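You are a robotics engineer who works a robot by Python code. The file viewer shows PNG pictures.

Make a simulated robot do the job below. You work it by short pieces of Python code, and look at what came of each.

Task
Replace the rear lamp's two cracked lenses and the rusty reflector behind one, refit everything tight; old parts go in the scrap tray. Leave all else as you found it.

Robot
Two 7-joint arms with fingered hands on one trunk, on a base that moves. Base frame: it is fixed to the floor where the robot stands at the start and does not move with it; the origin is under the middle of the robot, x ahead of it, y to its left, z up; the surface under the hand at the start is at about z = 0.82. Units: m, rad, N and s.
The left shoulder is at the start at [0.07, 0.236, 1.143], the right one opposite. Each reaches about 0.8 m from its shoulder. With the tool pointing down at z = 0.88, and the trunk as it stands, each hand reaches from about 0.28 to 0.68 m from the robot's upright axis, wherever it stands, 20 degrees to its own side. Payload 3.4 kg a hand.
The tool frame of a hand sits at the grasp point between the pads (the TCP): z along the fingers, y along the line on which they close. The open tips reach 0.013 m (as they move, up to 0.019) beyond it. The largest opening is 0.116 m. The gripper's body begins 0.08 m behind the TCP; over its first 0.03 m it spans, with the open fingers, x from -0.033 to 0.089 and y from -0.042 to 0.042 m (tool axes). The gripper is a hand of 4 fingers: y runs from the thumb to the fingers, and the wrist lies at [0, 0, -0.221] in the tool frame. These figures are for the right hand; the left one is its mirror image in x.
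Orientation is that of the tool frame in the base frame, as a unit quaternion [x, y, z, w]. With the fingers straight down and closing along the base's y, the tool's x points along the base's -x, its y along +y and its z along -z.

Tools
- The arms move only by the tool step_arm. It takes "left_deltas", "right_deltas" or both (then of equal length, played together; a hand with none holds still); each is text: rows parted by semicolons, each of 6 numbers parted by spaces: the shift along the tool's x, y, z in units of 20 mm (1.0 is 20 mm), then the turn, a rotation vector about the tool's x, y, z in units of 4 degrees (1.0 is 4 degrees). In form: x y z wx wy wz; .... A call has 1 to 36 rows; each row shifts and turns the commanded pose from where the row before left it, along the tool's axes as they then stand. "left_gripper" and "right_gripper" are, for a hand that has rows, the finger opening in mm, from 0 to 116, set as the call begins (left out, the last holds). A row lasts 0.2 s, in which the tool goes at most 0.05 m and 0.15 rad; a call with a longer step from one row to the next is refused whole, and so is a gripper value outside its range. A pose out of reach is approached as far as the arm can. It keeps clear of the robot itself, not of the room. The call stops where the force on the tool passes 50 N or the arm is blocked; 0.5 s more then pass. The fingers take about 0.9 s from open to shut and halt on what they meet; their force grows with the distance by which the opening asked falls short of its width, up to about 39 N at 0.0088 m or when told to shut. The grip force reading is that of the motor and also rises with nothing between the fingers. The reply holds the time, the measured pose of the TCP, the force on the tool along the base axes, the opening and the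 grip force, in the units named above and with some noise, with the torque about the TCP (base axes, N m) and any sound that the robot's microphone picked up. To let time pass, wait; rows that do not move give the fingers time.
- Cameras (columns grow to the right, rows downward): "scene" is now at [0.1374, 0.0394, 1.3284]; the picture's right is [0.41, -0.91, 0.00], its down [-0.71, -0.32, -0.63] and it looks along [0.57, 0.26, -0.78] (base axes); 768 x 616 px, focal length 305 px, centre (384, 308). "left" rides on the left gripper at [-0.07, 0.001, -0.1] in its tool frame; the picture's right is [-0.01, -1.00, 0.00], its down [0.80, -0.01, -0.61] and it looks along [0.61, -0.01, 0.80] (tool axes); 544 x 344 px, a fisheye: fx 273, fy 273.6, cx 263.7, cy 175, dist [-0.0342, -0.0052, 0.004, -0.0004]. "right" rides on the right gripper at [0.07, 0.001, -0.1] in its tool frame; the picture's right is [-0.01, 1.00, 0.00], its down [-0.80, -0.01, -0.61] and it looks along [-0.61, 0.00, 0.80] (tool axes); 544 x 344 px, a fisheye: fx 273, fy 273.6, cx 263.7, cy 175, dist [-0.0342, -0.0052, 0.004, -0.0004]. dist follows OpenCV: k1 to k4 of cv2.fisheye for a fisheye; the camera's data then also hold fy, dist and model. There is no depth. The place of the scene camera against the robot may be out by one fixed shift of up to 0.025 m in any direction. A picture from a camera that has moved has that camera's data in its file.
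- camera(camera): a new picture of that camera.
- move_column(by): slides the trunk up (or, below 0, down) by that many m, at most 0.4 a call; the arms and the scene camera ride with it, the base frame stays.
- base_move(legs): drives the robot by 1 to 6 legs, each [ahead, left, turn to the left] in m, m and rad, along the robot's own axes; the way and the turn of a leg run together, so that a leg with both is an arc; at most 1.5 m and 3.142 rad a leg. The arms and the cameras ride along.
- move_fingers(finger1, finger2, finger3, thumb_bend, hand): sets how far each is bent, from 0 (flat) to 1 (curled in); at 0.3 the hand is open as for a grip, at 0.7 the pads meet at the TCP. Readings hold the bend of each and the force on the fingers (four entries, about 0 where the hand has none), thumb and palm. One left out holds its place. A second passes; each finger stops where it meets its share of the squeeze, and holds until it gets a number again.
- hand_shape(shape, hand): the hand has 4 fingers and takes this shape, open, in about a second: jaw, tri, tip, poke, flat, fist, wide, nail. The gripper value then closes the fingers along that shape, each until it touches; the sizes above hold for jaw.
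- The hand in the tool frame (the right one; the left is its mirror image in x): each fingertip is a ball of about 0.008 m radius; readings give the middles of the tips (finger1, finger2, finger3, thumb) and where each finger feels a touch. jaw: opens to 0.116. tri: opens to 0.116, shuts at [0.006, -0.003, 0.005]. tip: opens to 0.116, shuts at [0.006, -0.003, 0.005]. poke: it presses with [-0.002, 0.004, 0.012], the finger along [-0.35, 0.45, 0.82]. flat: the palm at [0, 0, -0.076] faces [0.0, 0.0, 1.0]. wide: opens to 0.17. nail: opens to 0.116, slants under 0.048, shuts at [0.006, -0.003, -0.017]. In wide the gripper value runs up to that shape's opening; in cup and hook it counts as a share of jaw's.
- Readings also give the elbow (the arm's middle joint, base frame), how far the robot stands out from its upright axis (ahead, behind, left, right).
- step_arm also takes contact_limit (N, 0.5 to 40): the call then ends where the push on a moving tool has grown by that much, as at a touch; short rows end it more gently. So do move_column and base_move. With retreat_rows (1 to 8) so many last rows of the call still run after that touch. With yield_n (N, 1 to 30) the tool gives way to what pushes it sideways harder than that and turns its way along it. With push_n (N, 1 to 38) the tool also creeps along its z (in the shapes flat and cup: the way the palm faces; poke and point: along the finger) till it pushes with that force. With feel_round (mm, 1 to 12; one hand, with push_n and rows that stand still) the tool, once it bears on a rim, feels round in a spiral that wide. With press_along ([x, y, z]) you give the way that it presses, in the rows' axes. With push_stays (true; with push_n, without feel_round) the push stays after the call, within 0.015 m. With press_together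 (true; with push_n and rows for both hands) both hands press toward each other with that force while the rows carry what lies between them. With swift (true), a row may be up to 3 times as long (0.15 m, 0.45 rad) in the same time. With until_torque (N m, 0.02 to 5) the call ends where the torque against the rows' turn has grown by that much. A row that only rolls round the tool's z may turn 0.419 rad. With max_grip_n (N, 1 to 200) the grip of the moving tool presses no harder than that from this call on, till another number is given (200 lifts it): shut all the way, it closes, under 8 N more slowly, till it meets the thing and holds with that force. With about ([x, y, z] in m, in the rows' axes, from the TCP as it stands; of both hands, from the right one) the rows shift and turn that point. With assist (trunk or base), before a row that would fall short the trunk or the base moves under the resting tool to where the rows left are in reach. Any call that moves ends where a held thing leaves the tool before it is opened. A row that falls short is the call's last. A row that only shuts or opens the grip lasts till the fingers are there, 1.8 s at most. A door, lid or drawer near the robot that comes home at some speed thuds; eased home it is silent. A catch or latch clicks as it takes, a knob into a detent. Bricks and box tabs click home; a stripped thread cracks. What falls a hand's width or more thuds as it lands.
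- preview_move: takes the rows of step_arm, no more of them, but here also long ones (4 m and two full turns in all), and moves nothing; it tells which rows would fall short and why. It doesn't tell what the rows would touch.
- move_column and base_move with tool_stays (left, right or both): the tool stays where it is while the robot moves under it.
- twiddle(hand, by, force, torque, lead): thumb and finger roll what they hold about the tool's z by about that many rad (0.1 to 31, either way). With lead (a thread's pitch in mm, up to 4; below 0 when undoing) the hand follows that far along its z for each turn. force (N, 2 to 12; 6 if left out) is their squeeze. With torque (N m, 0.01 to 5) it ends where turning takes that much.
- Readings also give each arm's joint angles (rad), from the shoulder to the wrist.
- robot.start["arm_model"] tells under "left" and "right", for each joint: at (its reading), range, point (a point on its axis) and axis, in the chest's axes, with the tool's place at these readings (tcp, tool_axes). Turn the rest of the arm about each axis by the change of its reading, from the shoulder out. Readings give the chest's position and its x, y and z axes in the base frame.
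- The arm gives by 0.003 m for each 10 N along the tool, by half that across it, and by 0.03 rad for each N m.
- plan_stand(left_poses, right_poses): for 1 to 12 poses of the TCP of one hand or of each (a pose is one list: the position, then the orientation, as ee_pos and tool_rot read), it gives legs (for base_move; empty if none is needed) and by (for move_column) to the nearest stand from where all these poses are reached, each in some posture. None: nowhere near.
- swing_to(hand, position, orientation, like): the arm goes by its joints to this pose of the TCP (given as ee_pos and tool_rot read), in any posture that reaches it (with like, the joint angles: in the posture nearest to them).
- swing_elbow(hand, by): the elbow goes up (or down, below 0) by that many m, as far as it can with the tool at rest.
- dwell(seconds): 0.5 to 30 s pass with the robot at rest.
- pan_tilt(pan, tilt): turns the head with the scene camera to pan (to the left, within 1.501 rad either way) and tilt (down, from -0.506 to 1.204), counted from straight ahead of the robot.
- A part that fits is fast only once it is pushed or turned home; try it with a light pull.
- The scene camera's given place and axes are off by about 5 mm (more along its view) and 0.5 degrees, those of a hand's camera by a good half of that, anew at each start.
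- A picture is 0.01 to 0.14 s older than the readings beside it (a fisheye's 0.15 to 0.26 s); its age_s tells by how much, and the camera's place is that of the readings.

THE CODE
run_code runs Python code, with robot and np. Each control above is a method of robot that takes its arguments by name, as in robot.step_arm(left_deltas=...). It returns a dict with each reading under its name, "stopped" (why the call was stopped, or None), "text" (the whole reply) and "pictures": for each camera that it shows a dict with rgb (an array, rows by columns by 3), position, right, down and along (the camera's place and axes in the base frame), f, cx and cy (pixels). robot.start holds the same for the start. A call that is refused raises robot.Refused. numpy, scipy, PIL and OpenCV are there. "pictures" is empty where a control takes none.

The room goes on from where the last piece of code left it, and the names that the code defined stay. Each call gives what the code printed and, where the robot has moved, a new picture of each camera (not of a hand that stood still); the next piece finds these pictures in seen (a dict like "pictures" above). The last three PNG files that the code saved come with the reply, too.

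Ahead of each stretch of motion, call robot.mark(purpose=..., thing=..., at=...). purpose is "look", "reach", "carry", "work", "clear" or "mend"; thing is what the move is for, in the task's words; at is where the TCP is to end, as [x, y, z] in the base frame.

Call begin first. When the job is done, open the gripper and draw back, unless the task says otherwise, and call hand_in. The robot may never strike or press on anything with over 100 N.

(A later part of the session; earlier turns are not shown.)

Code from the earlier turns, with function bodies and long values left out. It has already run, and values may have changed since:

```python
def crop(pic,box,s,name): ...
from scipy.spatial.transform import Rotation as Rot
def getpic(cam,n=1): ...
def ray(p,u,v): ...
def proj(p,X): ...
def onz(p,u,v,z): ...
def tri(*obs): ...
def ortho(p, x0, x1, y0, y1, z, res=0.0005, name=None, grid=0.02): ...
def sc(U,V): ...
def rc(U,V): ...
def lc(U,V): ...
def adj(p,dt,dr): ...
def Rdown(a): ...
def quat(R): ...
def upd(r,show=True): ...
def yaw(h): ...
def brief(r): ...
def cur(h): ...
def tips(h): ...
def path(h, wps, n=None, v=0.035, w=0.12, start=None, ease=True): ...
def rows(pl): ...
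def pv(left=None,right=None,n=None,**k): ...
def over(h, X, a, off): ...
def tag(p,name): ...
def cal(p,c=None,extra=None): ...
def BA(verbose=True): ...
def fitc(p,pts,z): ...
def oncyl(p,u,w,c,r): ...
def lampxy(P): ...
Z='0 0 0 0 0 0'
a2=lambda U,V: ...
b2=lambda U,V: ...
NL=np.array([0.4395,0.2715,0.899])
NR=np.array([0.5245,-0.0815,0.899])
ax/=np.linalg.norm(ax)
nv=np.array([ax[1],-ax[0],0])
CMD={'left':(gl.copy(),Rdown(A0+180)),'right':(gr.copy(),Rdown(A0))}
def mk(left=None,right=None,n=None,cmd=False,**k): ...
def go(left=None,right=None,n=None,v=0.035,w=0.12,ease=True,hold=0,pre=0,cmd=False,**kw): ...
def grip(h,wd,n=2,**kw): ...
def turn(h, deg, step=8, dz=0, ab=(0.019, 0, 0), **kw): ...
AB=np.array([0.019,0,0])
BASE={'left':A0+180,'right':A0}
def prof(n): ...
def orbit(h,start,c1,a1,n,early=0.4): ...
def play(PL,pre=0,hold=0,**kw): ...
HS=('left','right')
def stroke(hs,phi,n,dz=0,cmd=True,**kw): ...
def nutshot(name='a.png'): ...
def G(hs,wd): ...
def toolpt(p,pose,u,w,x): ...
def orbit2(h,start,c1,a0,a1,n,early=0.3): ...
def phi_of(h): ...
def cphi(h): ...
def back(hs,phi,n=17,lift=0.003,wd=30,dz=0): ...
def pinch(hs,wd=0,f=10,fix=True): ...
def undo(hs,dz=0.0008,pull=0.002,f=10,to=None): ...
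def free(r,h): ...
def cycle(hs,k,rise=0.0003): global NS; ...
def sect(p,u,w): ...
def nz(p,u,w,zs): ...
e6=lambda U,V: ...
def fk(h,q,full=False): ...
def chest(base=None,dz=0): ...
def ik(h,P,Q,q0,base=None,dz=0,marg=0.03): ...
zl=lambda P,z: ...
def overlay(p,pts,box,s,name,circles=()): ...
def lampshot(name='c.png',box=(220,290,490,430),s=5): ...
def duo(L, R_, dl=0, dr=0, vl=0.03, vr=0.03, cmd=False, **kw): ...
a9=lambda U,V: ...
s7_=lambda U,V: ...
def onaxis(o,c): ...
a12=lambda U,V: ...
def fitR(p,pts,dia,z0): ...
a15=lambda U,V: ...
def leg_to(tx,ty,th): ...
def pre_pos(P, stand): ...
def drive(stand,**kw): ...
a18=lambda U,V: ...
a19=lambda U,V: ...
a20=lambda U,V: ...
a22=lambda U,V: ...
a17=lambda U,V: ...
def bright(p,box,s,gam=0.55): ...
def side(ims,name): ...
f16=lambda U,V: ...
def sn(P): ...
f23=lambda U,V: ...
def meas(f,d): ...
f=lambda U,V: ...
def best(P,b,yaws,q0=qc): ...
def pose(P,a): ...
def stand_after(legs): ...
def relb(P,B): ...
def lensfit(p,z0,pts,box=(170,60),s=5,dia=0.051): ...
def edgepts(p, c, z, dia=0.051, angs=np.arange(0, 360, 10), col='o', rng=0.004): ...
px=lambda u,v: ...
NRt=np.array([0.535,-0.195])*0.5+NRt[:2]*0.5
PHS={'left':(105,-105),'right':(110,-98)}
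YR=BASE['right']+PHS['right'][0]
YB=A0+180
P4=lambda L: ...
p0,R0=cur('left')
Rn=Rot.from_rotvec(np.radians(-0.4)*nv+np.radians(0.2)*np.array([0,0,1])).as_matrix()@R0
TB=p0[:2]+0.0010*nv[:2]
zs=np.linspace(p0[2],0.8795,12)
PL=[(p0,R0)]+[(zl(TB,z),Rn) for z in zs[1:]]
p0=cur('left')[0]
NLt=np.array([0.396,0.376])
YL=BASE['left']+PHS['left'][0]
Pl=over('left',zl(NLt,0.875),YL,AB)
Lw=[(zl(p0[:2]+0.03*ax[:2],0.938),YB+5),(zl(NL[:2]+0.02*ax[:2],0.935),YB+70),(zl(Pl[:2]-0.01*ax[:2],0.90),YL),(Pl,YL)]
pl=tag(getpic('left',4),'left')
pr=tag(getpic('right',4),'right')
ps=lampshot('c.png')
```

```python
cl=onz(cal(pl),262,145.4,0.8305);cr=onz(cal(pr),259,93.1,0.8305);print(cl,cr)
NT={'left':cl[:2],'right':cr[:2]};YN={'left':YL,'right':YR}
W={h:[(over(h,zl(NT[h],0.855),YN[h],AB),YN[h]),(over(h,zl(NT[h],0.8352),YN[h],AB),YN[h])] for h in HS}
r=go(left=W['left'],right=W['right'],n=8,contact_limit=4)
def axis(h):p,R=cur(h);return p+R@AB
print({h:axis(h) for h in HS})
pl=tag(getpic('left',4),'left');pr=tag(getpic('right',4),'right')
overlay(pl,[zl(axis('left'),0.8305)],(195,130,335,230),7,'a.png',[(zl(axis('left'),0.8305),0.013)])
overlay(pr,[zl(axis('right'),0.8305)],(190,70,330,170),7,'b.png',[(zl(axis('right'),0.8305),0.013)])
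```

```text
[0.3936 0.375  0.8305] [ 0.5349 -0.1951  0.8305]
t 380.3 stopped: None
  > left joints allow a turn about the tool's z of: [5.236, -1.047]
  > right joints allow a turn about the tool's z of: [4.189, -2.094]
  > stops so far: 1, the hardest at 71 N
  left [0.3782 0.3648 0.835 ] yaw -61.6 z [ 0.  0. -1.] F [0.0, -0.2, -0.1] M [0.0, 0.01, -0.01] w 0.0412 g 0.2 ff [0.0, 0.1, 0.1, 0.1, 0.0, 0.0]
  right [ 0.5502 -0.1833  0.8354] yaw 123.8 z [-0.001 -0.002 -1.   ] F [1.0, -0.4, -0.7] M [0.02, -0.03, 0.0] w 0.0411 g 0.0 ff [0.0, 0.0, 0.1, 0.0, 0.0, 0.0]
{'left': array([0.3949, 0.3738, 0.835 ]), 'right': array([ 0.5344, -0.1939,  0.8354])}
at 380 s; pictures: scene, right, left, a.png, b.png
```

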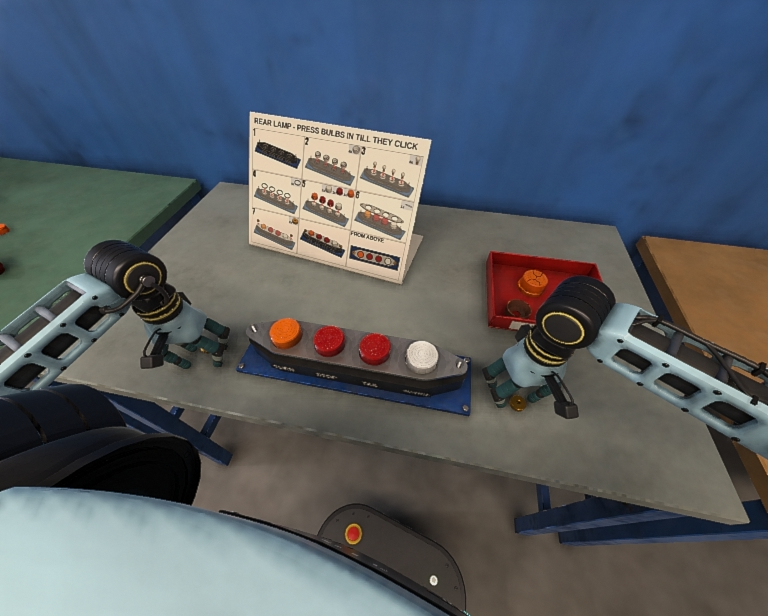

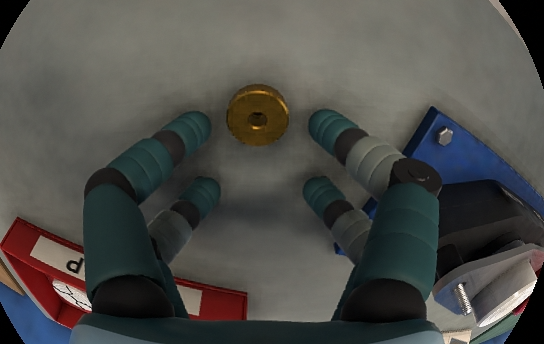

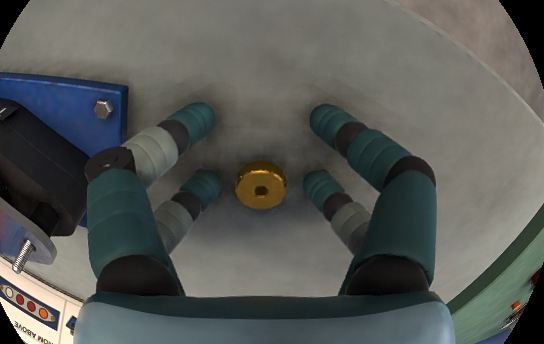

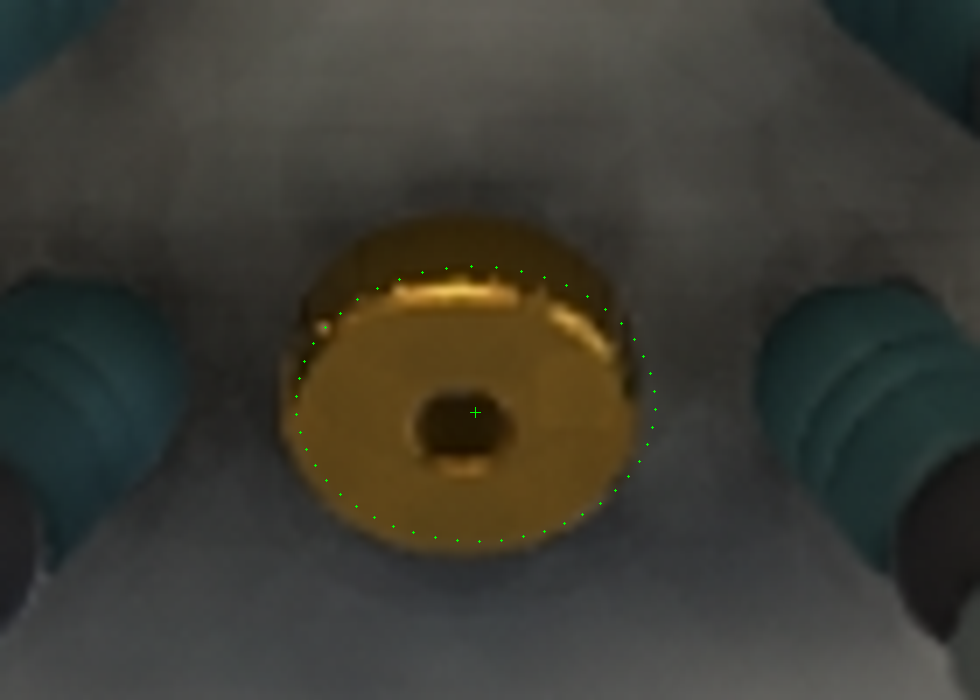

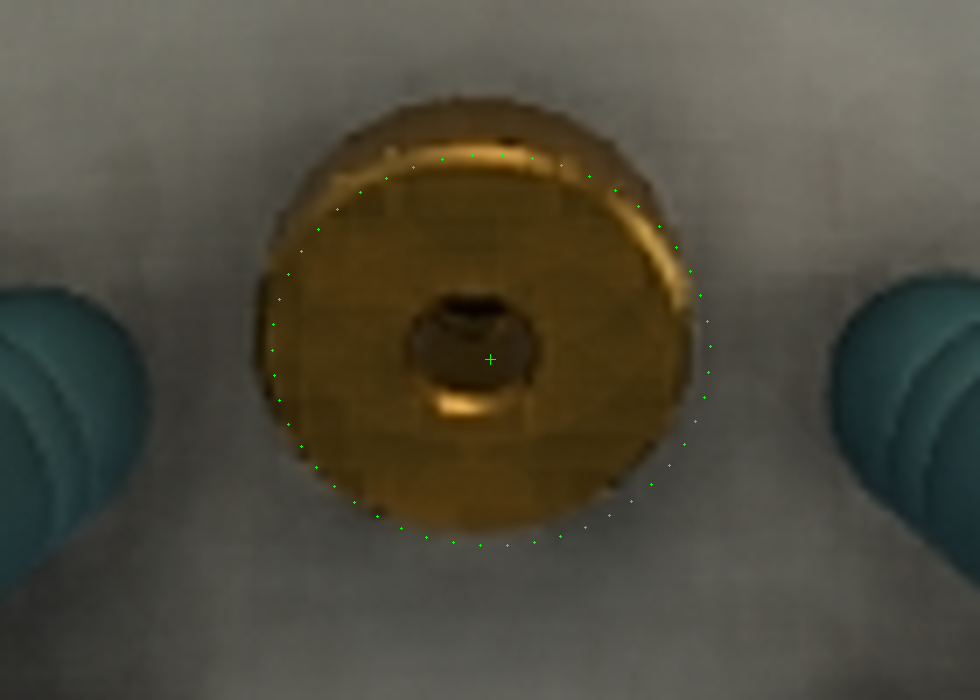

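```python
def rw(d): return ' '.join('%.4f'%(x/0.02) for x in d)+' 0 0 0'
r=upd(robot.step_arm(left_deltas=rw([0.0012,0.0008,0.0013])+('; '+Z)*8,right_deltas=rw([0.0006,-0.001,0.0016])+('; '+Z)*8,left_gripper=0,right_gripper=0,max_grip_n=9))
for h in HS: print(h,r[h+'_fingertips'],r[h+'_touch'],r.get(h+'_mean force'));CMD[h]=cur(h)
pl=tag(getpic('left',4),'left');pr=tag(getpic('right',4),'right')
overlay(pl,[zl(axis('left'),0.8305)],(195,130,335,230),7,'a.png',[(zl(axis('left'),0.8305),0.013)])
overlay(pr,[zl(axis('right'),0.8305)],(190,70,330,170),7,'b.png',[(zl(axis('right'),0.8305),0.013)])
```

```text
t 382.8 stopped: stopped in row 9 (left hand): the held thing left the tool; the commanded pose is now the measured one
  > left joints allow a turn about the tool's z of: [5.236, -1.047]
  > right joints allow a turn about the tool's z of: [4.189, -2.094]
  > stops so far: 1, the hardest at 71 N
  > stopped in row 9 (left hand): the held thing left the tool; the commanded pose is now the measured one
  left [0.3779 0.3657 0.8334] yaw -61.5 z [ 0.001  0.002 -1.   ] F [0.3, 0.9, 1.5] M [0.01, -0.03, 0.0] w 0.0055 g 9.0 ff [0.1, 7.8, 8.8, 0.0, 0.0, 0.0]
  right [ 0.5502 -0.1826  0.834 ] yaw 123.8 z [-0.002 -0.001 -1.   ] F [0.0, 0.6, 2.0] M [0.03, 0.06, 0.0] w 0.0121 g 8.6 ff [11.0, 0.0, 0.0, 0.0, 9.0, 0.0]
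left [[-0.0188, 0.0059, 0.0039], [0.0194, 0.0189, 0.0036], [0.0186, -0.0162, 0.0044], [-0.018, -0.005, 0.004]] [None, [0.0196, 0.013, 0.0042], [0.0178, -0.0124, 0.0048], None] [-0.18, 0.61, 3.03]
right [[0.0196, 0.0182, 0.0054], [-0.0188, 0.0061, 0.0043], [-0.0183, -0.0056, 0.0041], [0.0174, -0.0172, 0.0053]] [[0.0189, 0.0136, 0.0072], None, None, [0.0174, -0.0124, 0.0051]] [0.21, 0.03, 2.16]
at 383 s; pictures: scene, right, left, a.png, b.png
```

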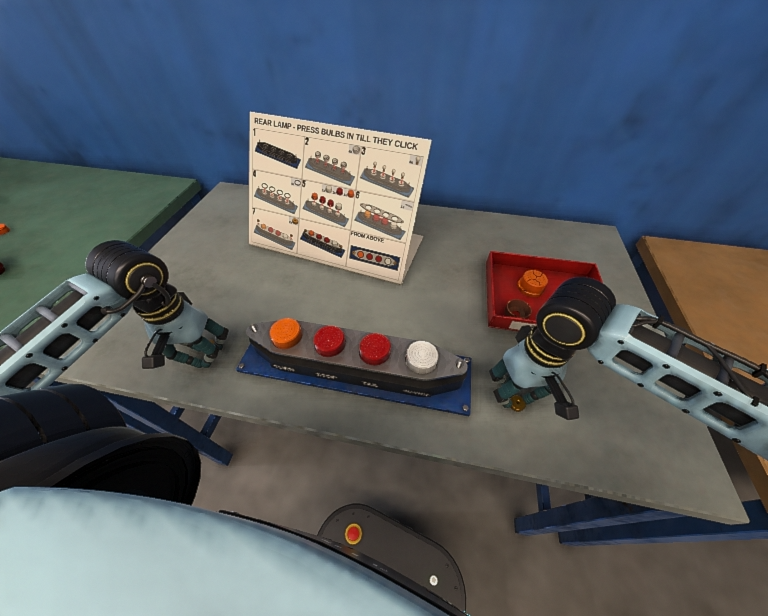

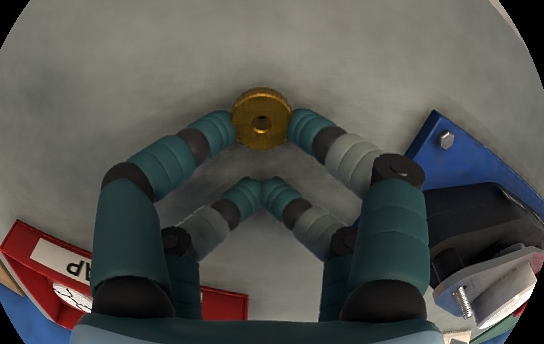

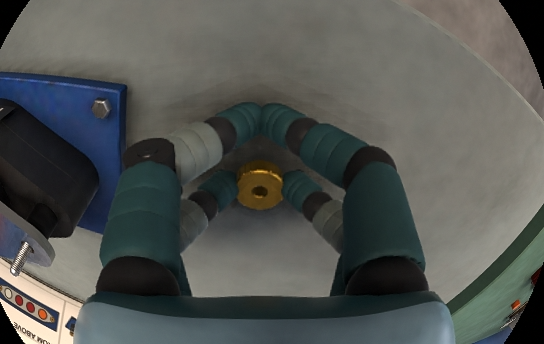

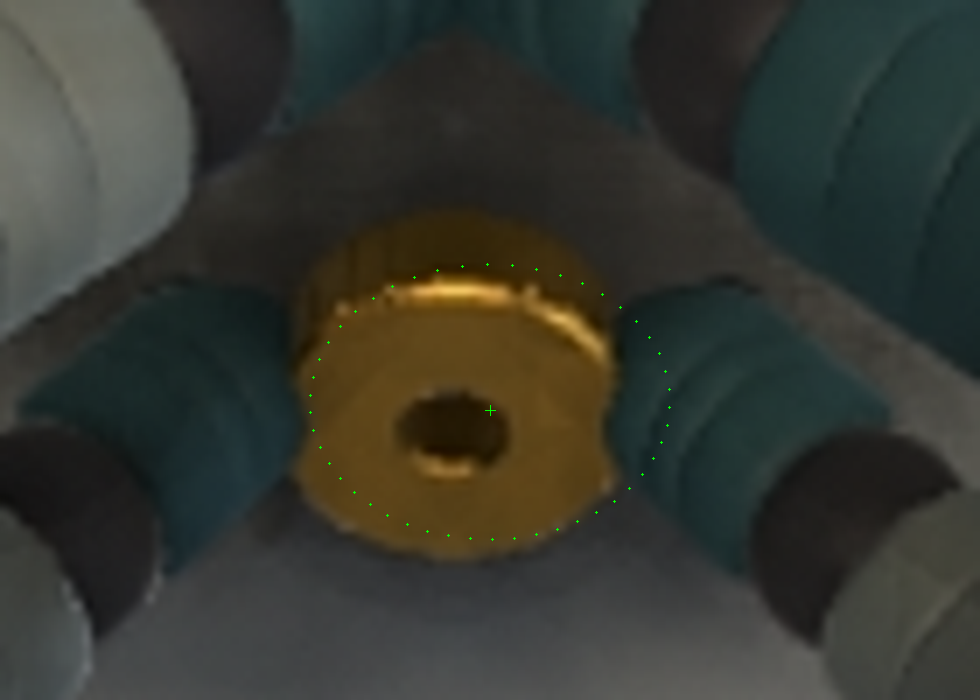

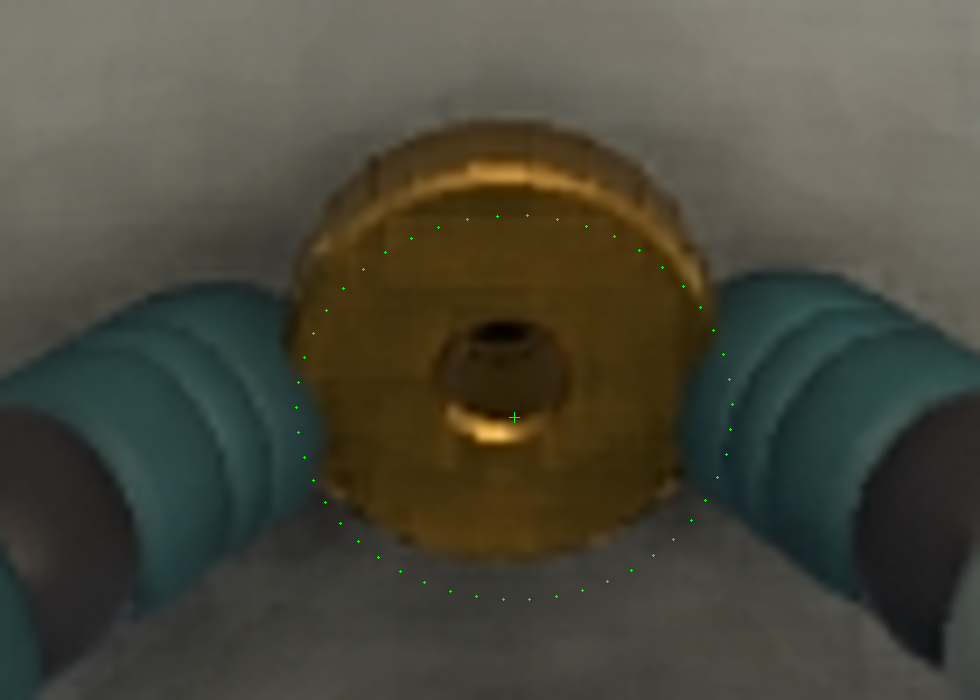

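```python
SN={'left':NL[:2].copy(),'right':NR[:2].copy()}
robot.mark(purpose='carry',thing='thumb nuts',at=over('right',zl(NR,0.907),YR,AB).tolist())
a0={h:axis(h) for h in HS}
r=go(left=[(over('left',zl(a0['left'],0.865),YL,AB),YL)],right=[(over('right',zl(a0['right'],0.865),YR,AB),YR)],n=5)
for h in HS: print(h,r[h+'_fingertips'],r[h+'_touch'])
pl,pr=nutshot('a.png')
W={h:[(over(h,zl(a0[h][:2]*0.9+SN[h]*0.1,0.905),YN[h],AB),YN[h]),(over(h,zl(a0[h][:2]*0.4+SN[h]*0.6,0.932),YN[h],AB),YN[h]),(over(h,zl(SN[h],0.924),YN[h],AB),YN[h])] for h in HS}
pv(left=W['left'],right=W['right'])
```

```text
t 384.4 stopped: None
  > left joints allow a turn about the tool's z of: [5.236, -0.873]
  > right joints allow a turn about the tool's z of: [4.014, -2.094]
  > stops so far: 1, the hardest at 71 N
  left [0.3793 0.3655 0.8647] yaw -61.5 z [ 0.  0. -1.] F [-0.1, 0.4, -0.3] M [-0.02, 0.01, -0.03] w 0.0055 g 9.0 ff [0.0, 7.6, 7.7, 0.1, 0.0, 0.1]
  right [ 0.5504 -0.1846  0.8642] yaw 123.8 z [ 0.  0. -1.] F [0.5, 1.3, -0.1] M [0.05, 0.01, 0.02] w 0.0121 g 9.1 ff [9.1, 0.0, 0.1, 0.1, 9.1, 0.1]
left [[-0.0188, 0.0059, 0.0039], [0.0194, 0.0189, 0.0036], [0.0186, -0.0162, 0.0044], [-0.018, -0.005, 0.004]] [None, [0.019, 0.0132, 0.0033], [0.0171, -0.0114, 0.0037], None]
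right [[0.0196, 0.0182, 0.0054], [-0.0188, 0.0061, 0.0043], [-0.0183, -0.0056, 0.0041], [0.0174, -0.0172, 0.0053]] [[0.0187, 0.0116, 0.0052], None, None, [0.0178, -0.0117, 0.0048]]
every row is in reach
left fingertips at the last pose, as now bent (base frame): [[0.408, 0.247, 0.92], [0.448, 0.254, 0.92], [0.431, 0.285, 0.92], [0.404, 0.258, 0.92]]
right fingertips at the last pose, as now bent (base frame): [[0.515, -0.066, 0.919], [0.554, -0.055, 0.92], [0.56, -0.064, 0.92], [0.535, -0.095, 0.919]]
at 384 s; pictures: scene, right, left, a.png
```

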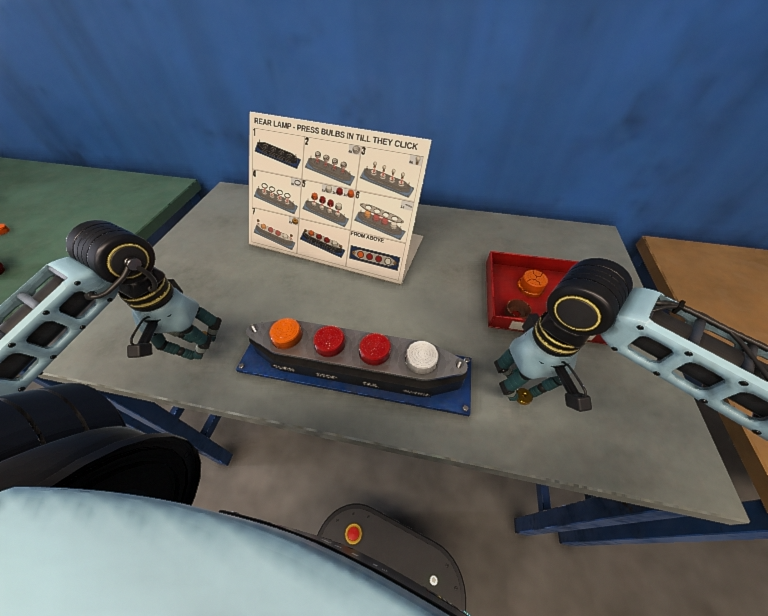

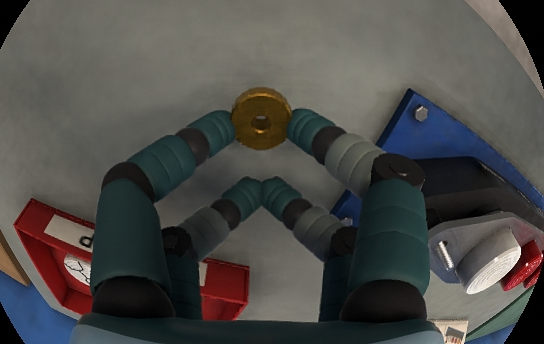

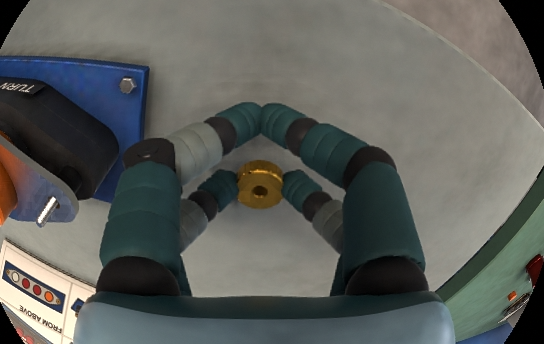

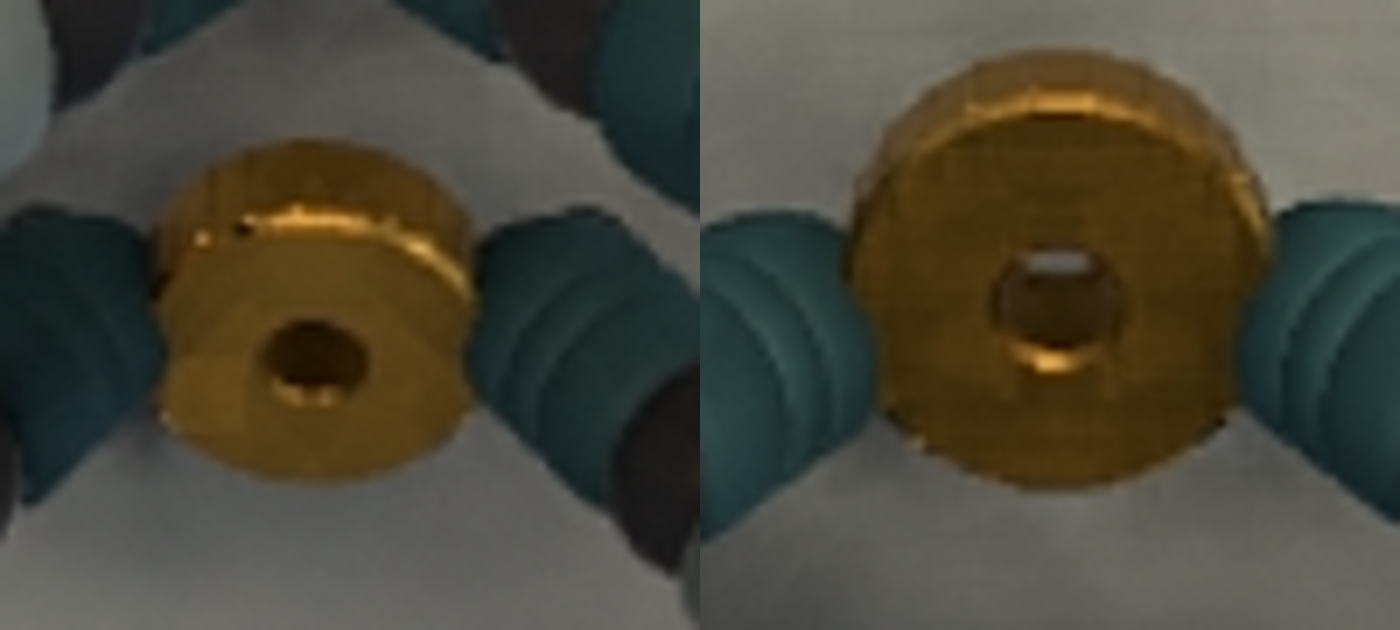

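```python
r=go(left=W['left'],right=W['right'],v=0.025,cmd=True)
print({h:axis(h) for h in HS})
pl=tag(getpic('left',4),'left');pr=tag(getpic('right',4),'right')
overlay(pl,[zl(NL,0.901),zl(NL,0.888)],(195,120,335,220),7,'a.png')
overlay(pr,[zl(NR,0.901),zl(NR,0.888)],(190,60,330,160),7,'b.png')
ps=lampshot('c.png')
```

```text
t 386.7 stopped: None
  > left joints allow a turn about the tool's z of: [5.585, -0.349]
  > right joints allow a turn about the tool's z of: [3.84, -2.269]
  > stops so far: 1, the hardest at 71 N
  left [0.4234 0.2611 0.924 ] yaw -61.5 z [ 0.  0. -1.] F [0.3, -0.4, -0.5] M [0.01, 0.0, 0.01] w 0.0055 g 8.7 ff [0.1, 7.7, 7.7, 0.1, 0.0, 0.0]
  right [ 0.5409 -0.0717  0.9236] yaw 123.8 z [-0.001 -0.002 -1.   ] F [-0.3, -1.1, 0.5] M [-0.01, -0.01, 0.0] w 0.0121 g 8.7 ff [9.1, 0.0, 0.0, 0.1, 9.1, 0.0]
{'left': array([0.4401, 0.2702, 0.924 ]), 'right': array([ 0.5251, -0.0823,  0.9236])}
at 387 s; pictures: scene, right, left, a.png, b.png, c.png
```

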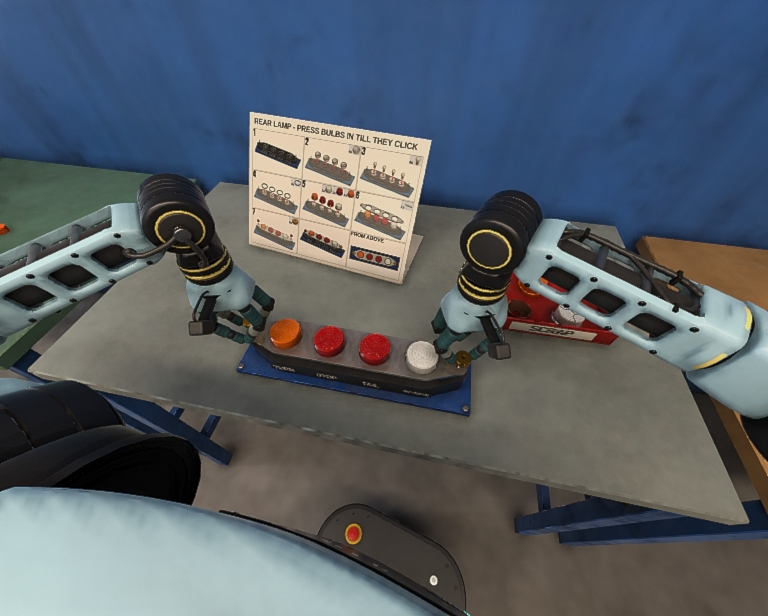

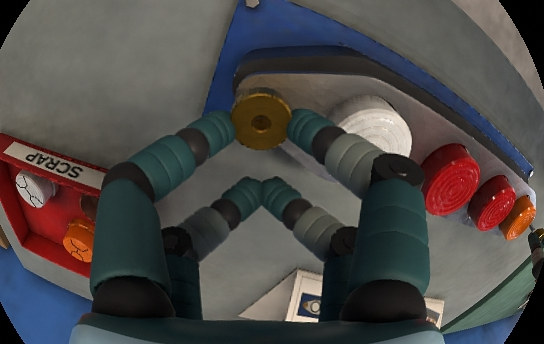

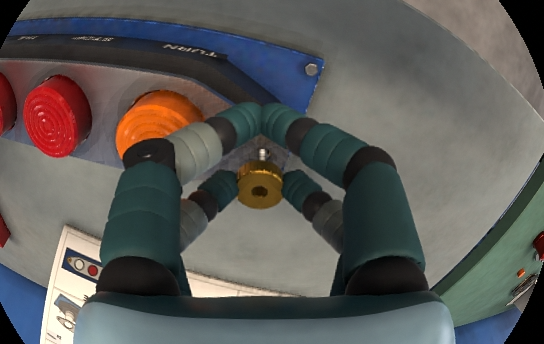

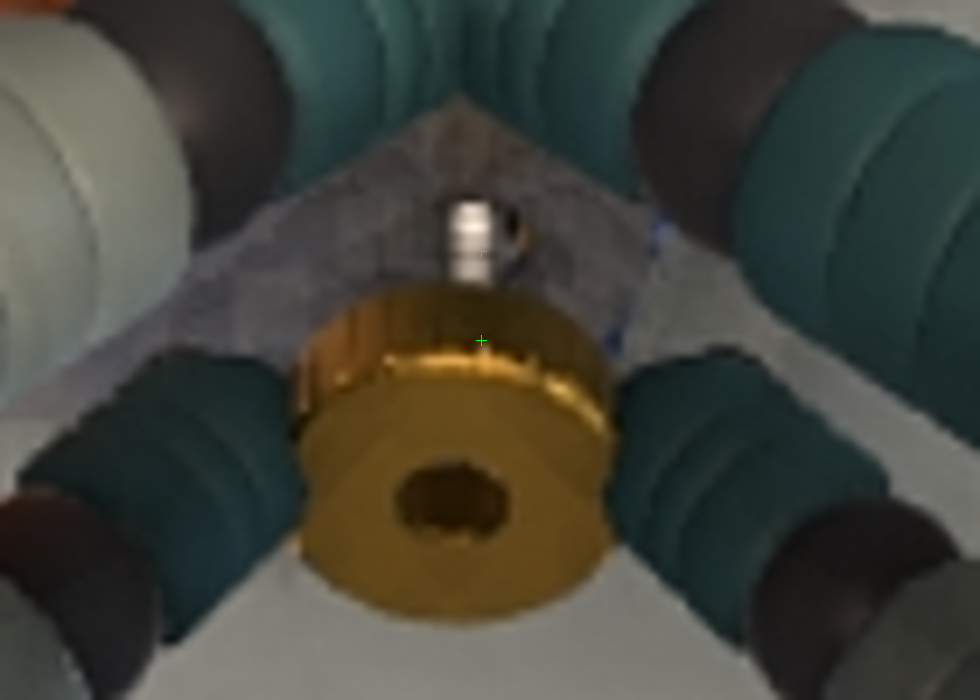

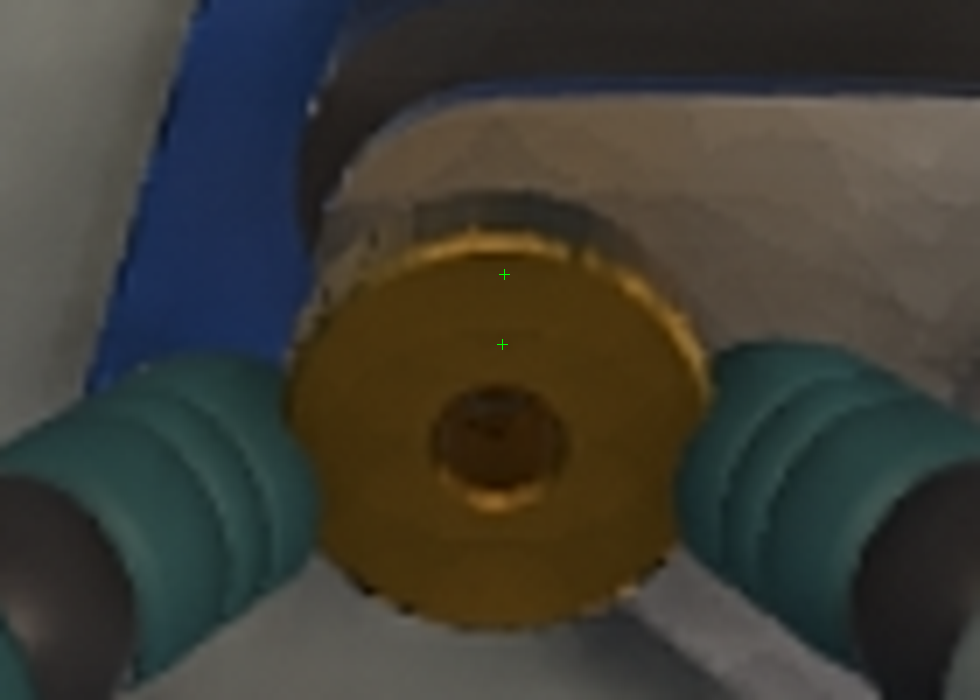

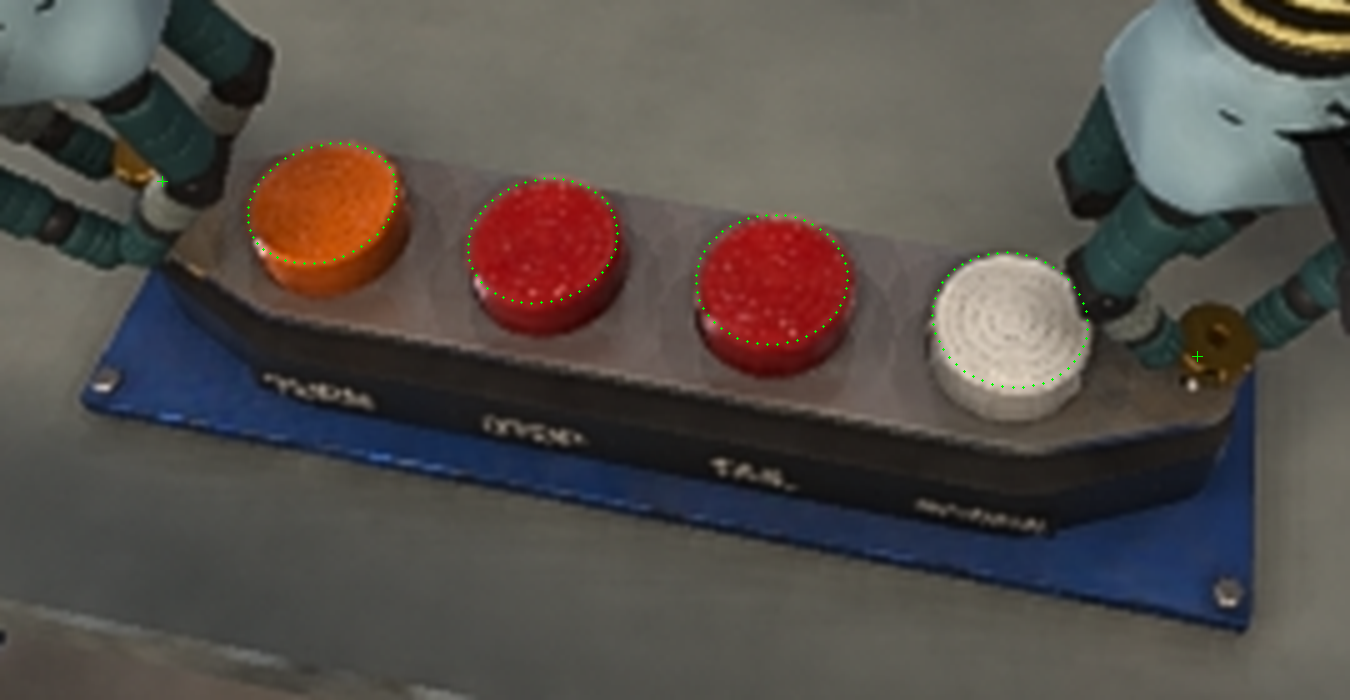

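```python
zl_=axis('left')[2]-(0.8334-0.8305);zr_=axis('right')[2]-(0.834-0.8305)
nl=onz(cal(pl),259.6,191.9,zl_);sl=onz(cal(pl),195+484/7,120+238/7,0.888);print('left nut',nl,'stud',sl,'need',(sl-nl)[:2])
nr=onz(cal(pr),261.5,123.9,zr_);print('right nut',nr)
ps=tag(getpic('scene',8),'scene');crop(ps,(435,335,485,385),18,'c.png')
pr=tag(getpic('right',8),'right')
crop(pr,(220,50,500,240),4.5,'b.png')
print(pr['position'],pl['position'])
```

```text
left nut [0.4403 0.2695 0.9211] stud [0.4382 0.2711 0.888 ] need [-0.0022  0.0015]
right nut [ 0.523  -0.0824  0.9201]
[ 0.4818 -0.1092  1.0231] [0.3603 0.2276 1.0223]
at 387 s; pictures: c.png, b.png
```

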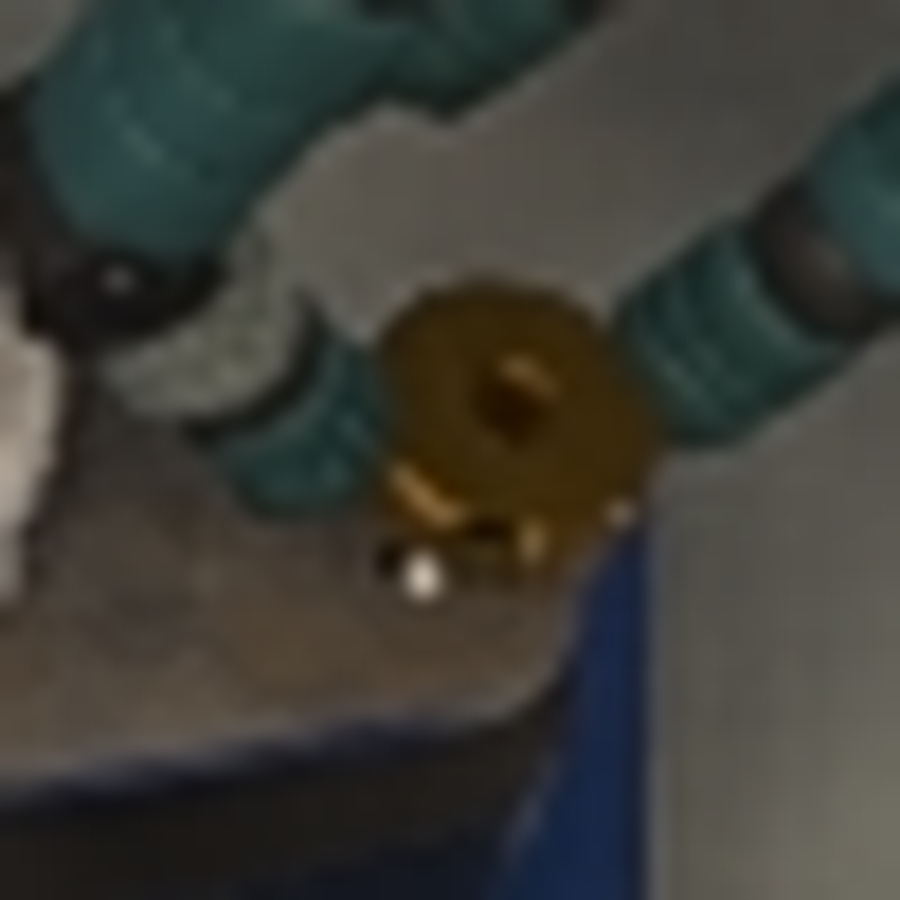

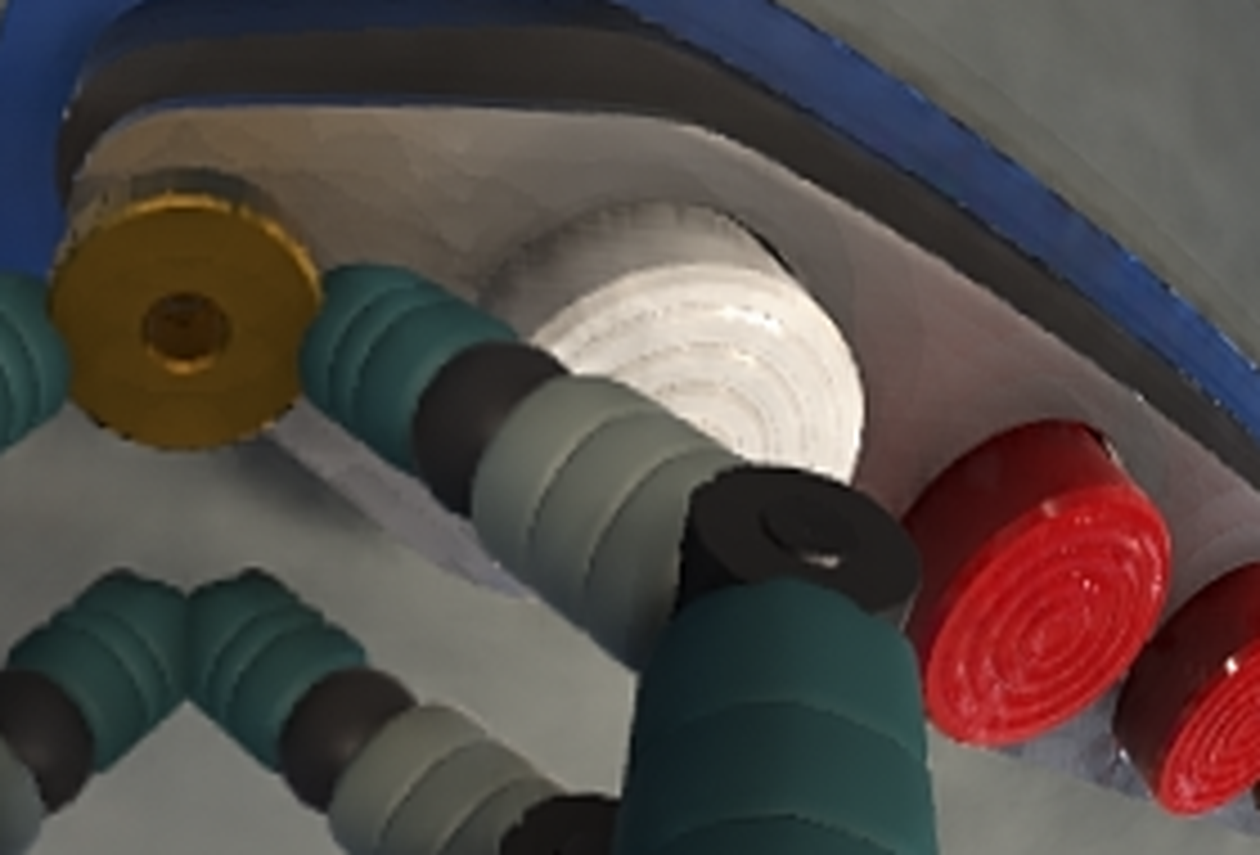

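```python
q=cal(pr);f=lambda u,v,z:sn(onz(q,220+u/4.5,50+v/4.5,z))
near=np.array([f(*u,0.888) for u in [(220,108),(400,107),(620,116)]]);far=np.array([f(*u,0.888) for u in [(268,432),(380,530),(460,577)]]);arc=np.array([f(*u,0.888) for u in [(72,185),(84,155),(105,132),(140,114),(180,109)]])
print(near,far,arc,'red',f(1052,630,0.9052))
wl=fitc(pr,[(0,220+u/4.5,50+v/4.5) for u,v in [(535,338),(600,290),(700,263),(790,285),(845,345),(864,415),(852,480)]],0.9045);print('white',sn(wl[0]),wl)
nr=onz(q,261.3,123.7,zr_);print('nut',sn(nr),'stud nominal',sn(NR))
a=np.polyfit(near[:,0],near[:,1],1);b=np.polyfit(far[:,0],far[:,1],1);print(a,b,'mid n',(np.polyval(a,-0.16)+np.polyval(b,-0.16))/2)
print('scene',sn(onz(cal(ps),435+517/18,335+400/18,zr_)),sn(onz(cal(ps),435+425/18,335+572/18,0.889)))
```

```text
[[-0.183  -0.0142]
 [-0.1643 -0.0216]
 [-0.1402 -0.0311]] [[-0.1626  0.0234]
 [-0.1428  0.0325]
 [-0.1287  0.0359]] [[-0.1956  0.0001]
 [-0.1955 -0.0039]
 [-0.1941 -0.0072]
 [-0.1911 -0.0105]
 [-0.1871 -0.0126]] red [-0.0407  0.0011]
white [-0.1198  0.0007] (array([ 0.5107, -0.0213]), np.float64(0.0514), np.float64(0.00015))
nut [-0.1822 -0.0017] stud nominal [-0.1815  0.    ]
[-0.3948 -0.0865] [0.3746 0.0848] mid n 0.0007905832788965318
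scene [-0.1846 -0.0029] [-0.1824 -0.0034]
at 387 s; pictures: none, as the robot has not moved
```

```python
D={'left':np.array([-0.0021,0.0014]),'right':0.001*ax[:2]+0.002*nv[:2]}
a0={h:axis(h) for h in HS}
W={h:[(over(h,zl(a0[h][:2]+D[h],0.920),YN[h],AB),YN[h]),(over(h,zl(a0[h][:2]+D[h],0.9165),YN[h],AB),YN[h])] for h in HS}
r=go(left=W['left'],right=W['right'],n=4,ease=False,contact_limit=3)
print({h:(axis(h),axis(h)[:2]-a0[h][:2]-D[h]) for h in HS})
pl=tag(getpic('left',4),'left');pr=tag(getpic('right',6),'right')
crop(pl,(195,120,335,220),7,'a.png');crop(pr,(220,50,500,240),4.5,'b.png')
```

```text
t 387.9 stopped: None
  > left joints allow a turn about the tool's z of: [5.585, -0.349]
  > right joints allow a turn about the tool's z of: [3.84, -2.269]
  > stops so far: 1, the hardest at 71 N
  left [0.4229 0.2621 0.9167] yaw -61.6 z [ 0.  0. -1.] F [-0.2, -0.5, -0.7] M [-0.01, 0.03, 0.03] w 0.0055 g 8.4 ff [0.0, 7.6, 7.6, 0.1, 0.0, 0.0]
  right [ 0.5418 -0.0706  0.9163] yaw 123.4 z [ 0.003  0.003 -1.   ] F [-0.2, -0.9, -0.5] M [-0.01, -0.04, 0.01] w 0.0121 g 9.1 ff [9.2, 0.0, 0.0, 0.1, 9.1, 0.0]
{'left': (array([0.4396, 0.2711, 0.9167]), array([ 0.0016, -0.0004])), 'right': (array([ 0.5259, -0.081 ,  0.9162]), array([-0.0009, -0.0002]))}
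at 388 s; pictures: scene, right, left, a.png, b.png
```

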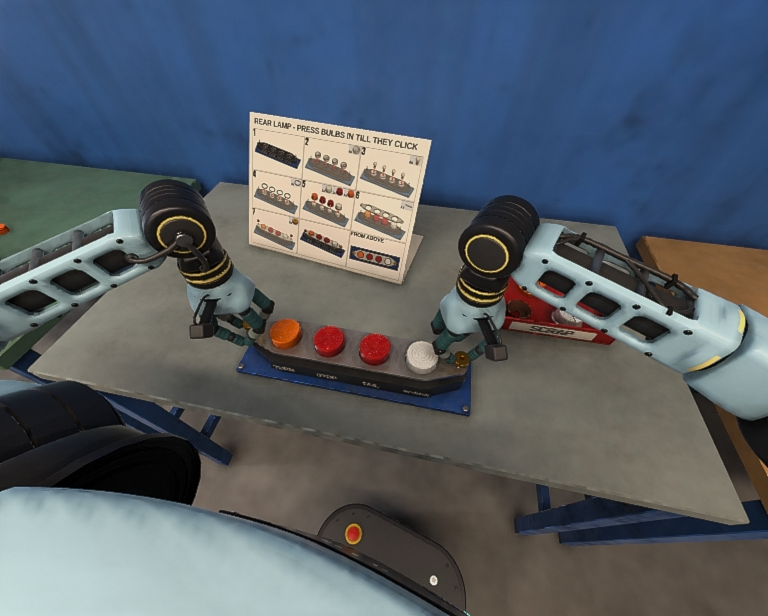

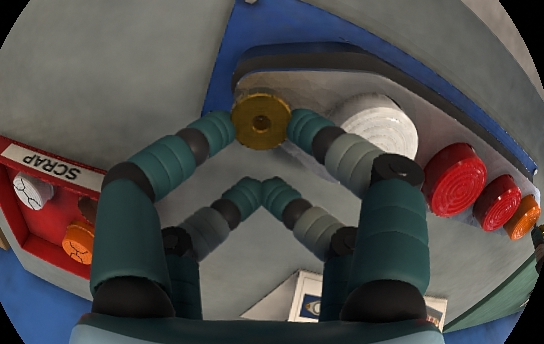

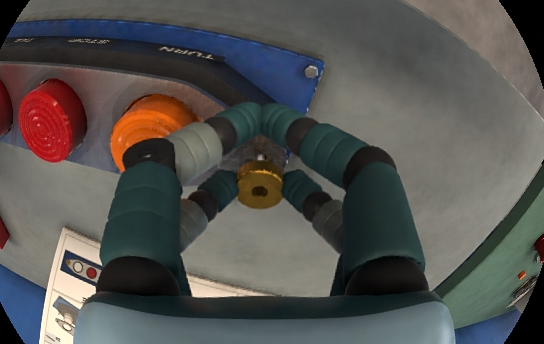

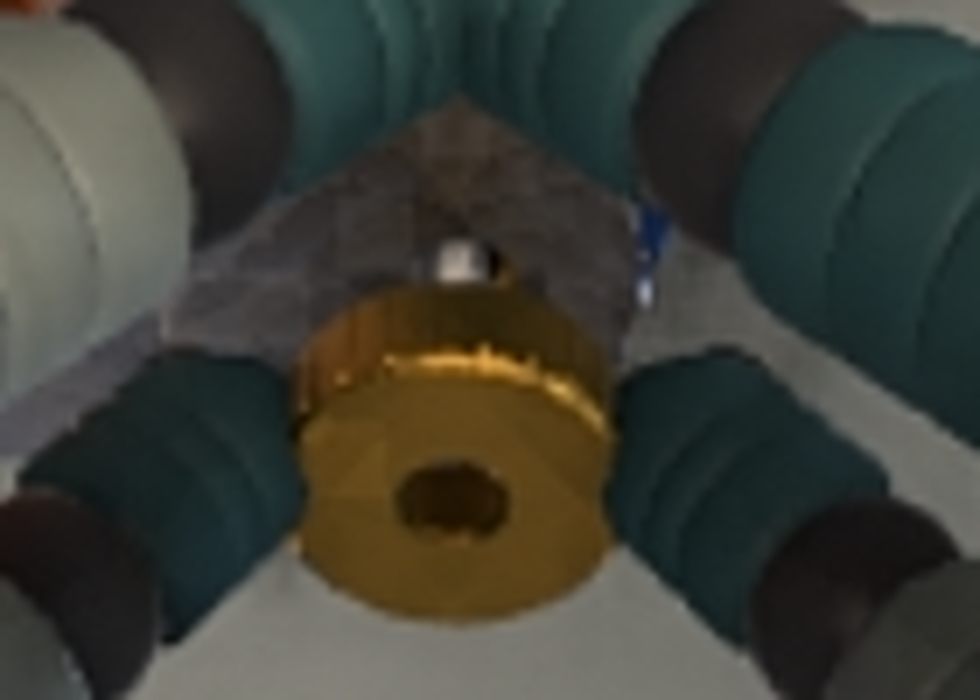

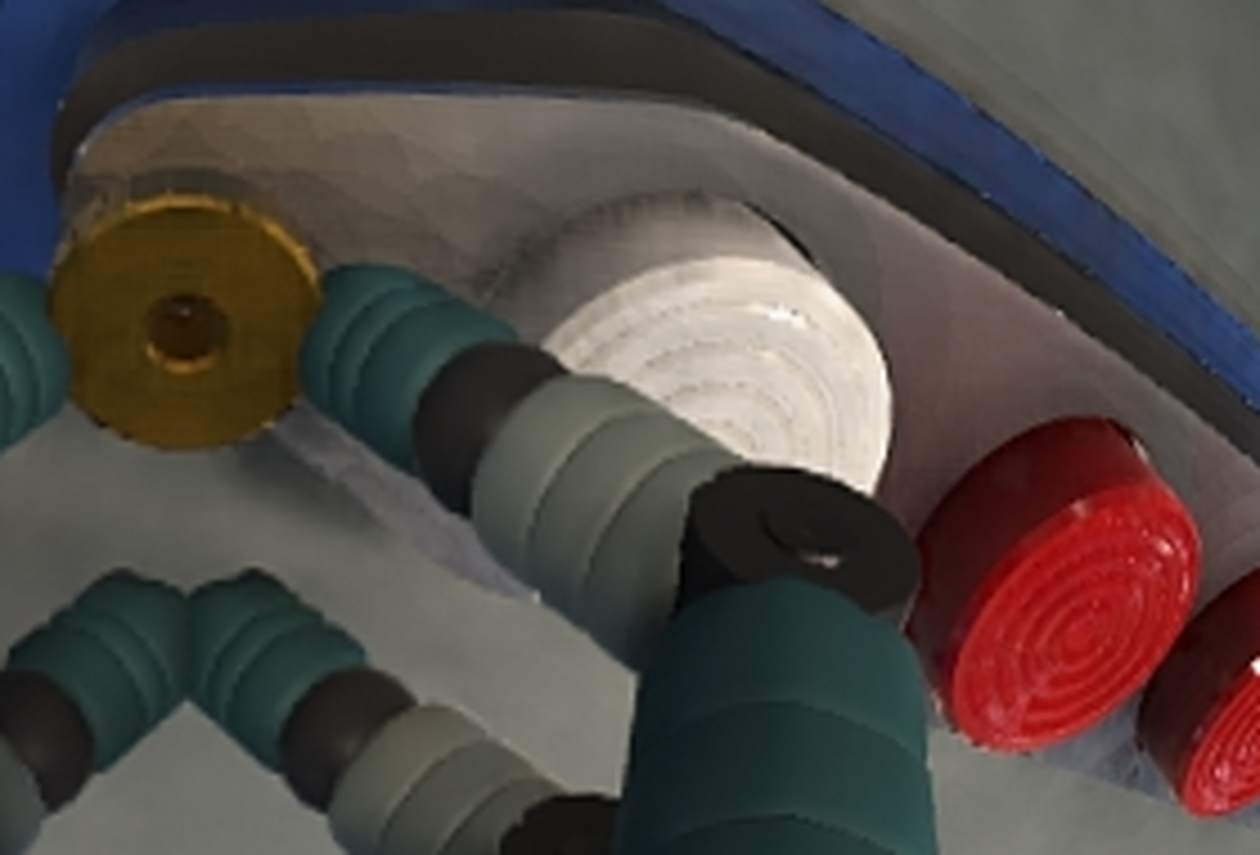

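```python
zl_=axis('left')[2]-(0.8334-0.8305);zr_=axis('right')[2]-(0.834-0.8305)
nl=onz(cal(pl),259.6,191.9,zl_);sl=onz(cal(pl),195+469/7,120+276/7,0.888);print('left nut',nl,'stud',sl,'need',(sl-nl)[:2])
q=cal(pr);f=lambda u,v,z:sn(onz(q,220+u/4.5,50+v/4.5,z))
near=np.array([f(*u,0.888) for u in [(220,96),(400,94),(620,101)]]);far=np.array([f(*u,0.888) for u in [(270,434),(380,532),(460,580)]]);arc=np.array([f(*u,0.888) for u in [(68,180),(80,148),(102,123),(140,104),(180,98)]])
wl=fitc(pr,[(0,220+u/4.5,50+v/4.5) for u,v in [(548,342),(620,285),(725,257),(815,280),(872,342),(892,412),(878,485)]],0.9045);print('white',sn(wl[0]),wl)
nr=onz(q,261.3,123.7,zr_);print('nut',sn(nr),arc,'red',f(1085,635,0.9052))
a=np.polyfit(near[:,0],near[:,1],1);b=np.polyfit(far[:,0],far[:,1],1);print(a,b,'mid n',(np.polyval(a,-0.16)+np.polyval(b,-0.16))/2)
```

```text
left nut [0.4423 0.2729 0.9138] stud [0.4396 0.2727 0.888 ] need [-0.0027 -0.0002]
white [-0.1216 -0.0001] (array([ 0.5103, -0.0233]), np.float64(0.0505), np.float64(0.0002))
nut [-0.1818  0.0006] [[-0.1959 -0.0009]
 [-0.1958 -0.0048]
 [-0.1944 -0.0082]
 [-0.1913 -0.0115]
 [-0.1876 -0.0135]] red [-0.0425  0.0002]
[-0.3956 -0.0877] [0.3944 0.0874] mid n -3.772279566146425e-05
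at 388 s; pictures: none, as the robot has not moved
```

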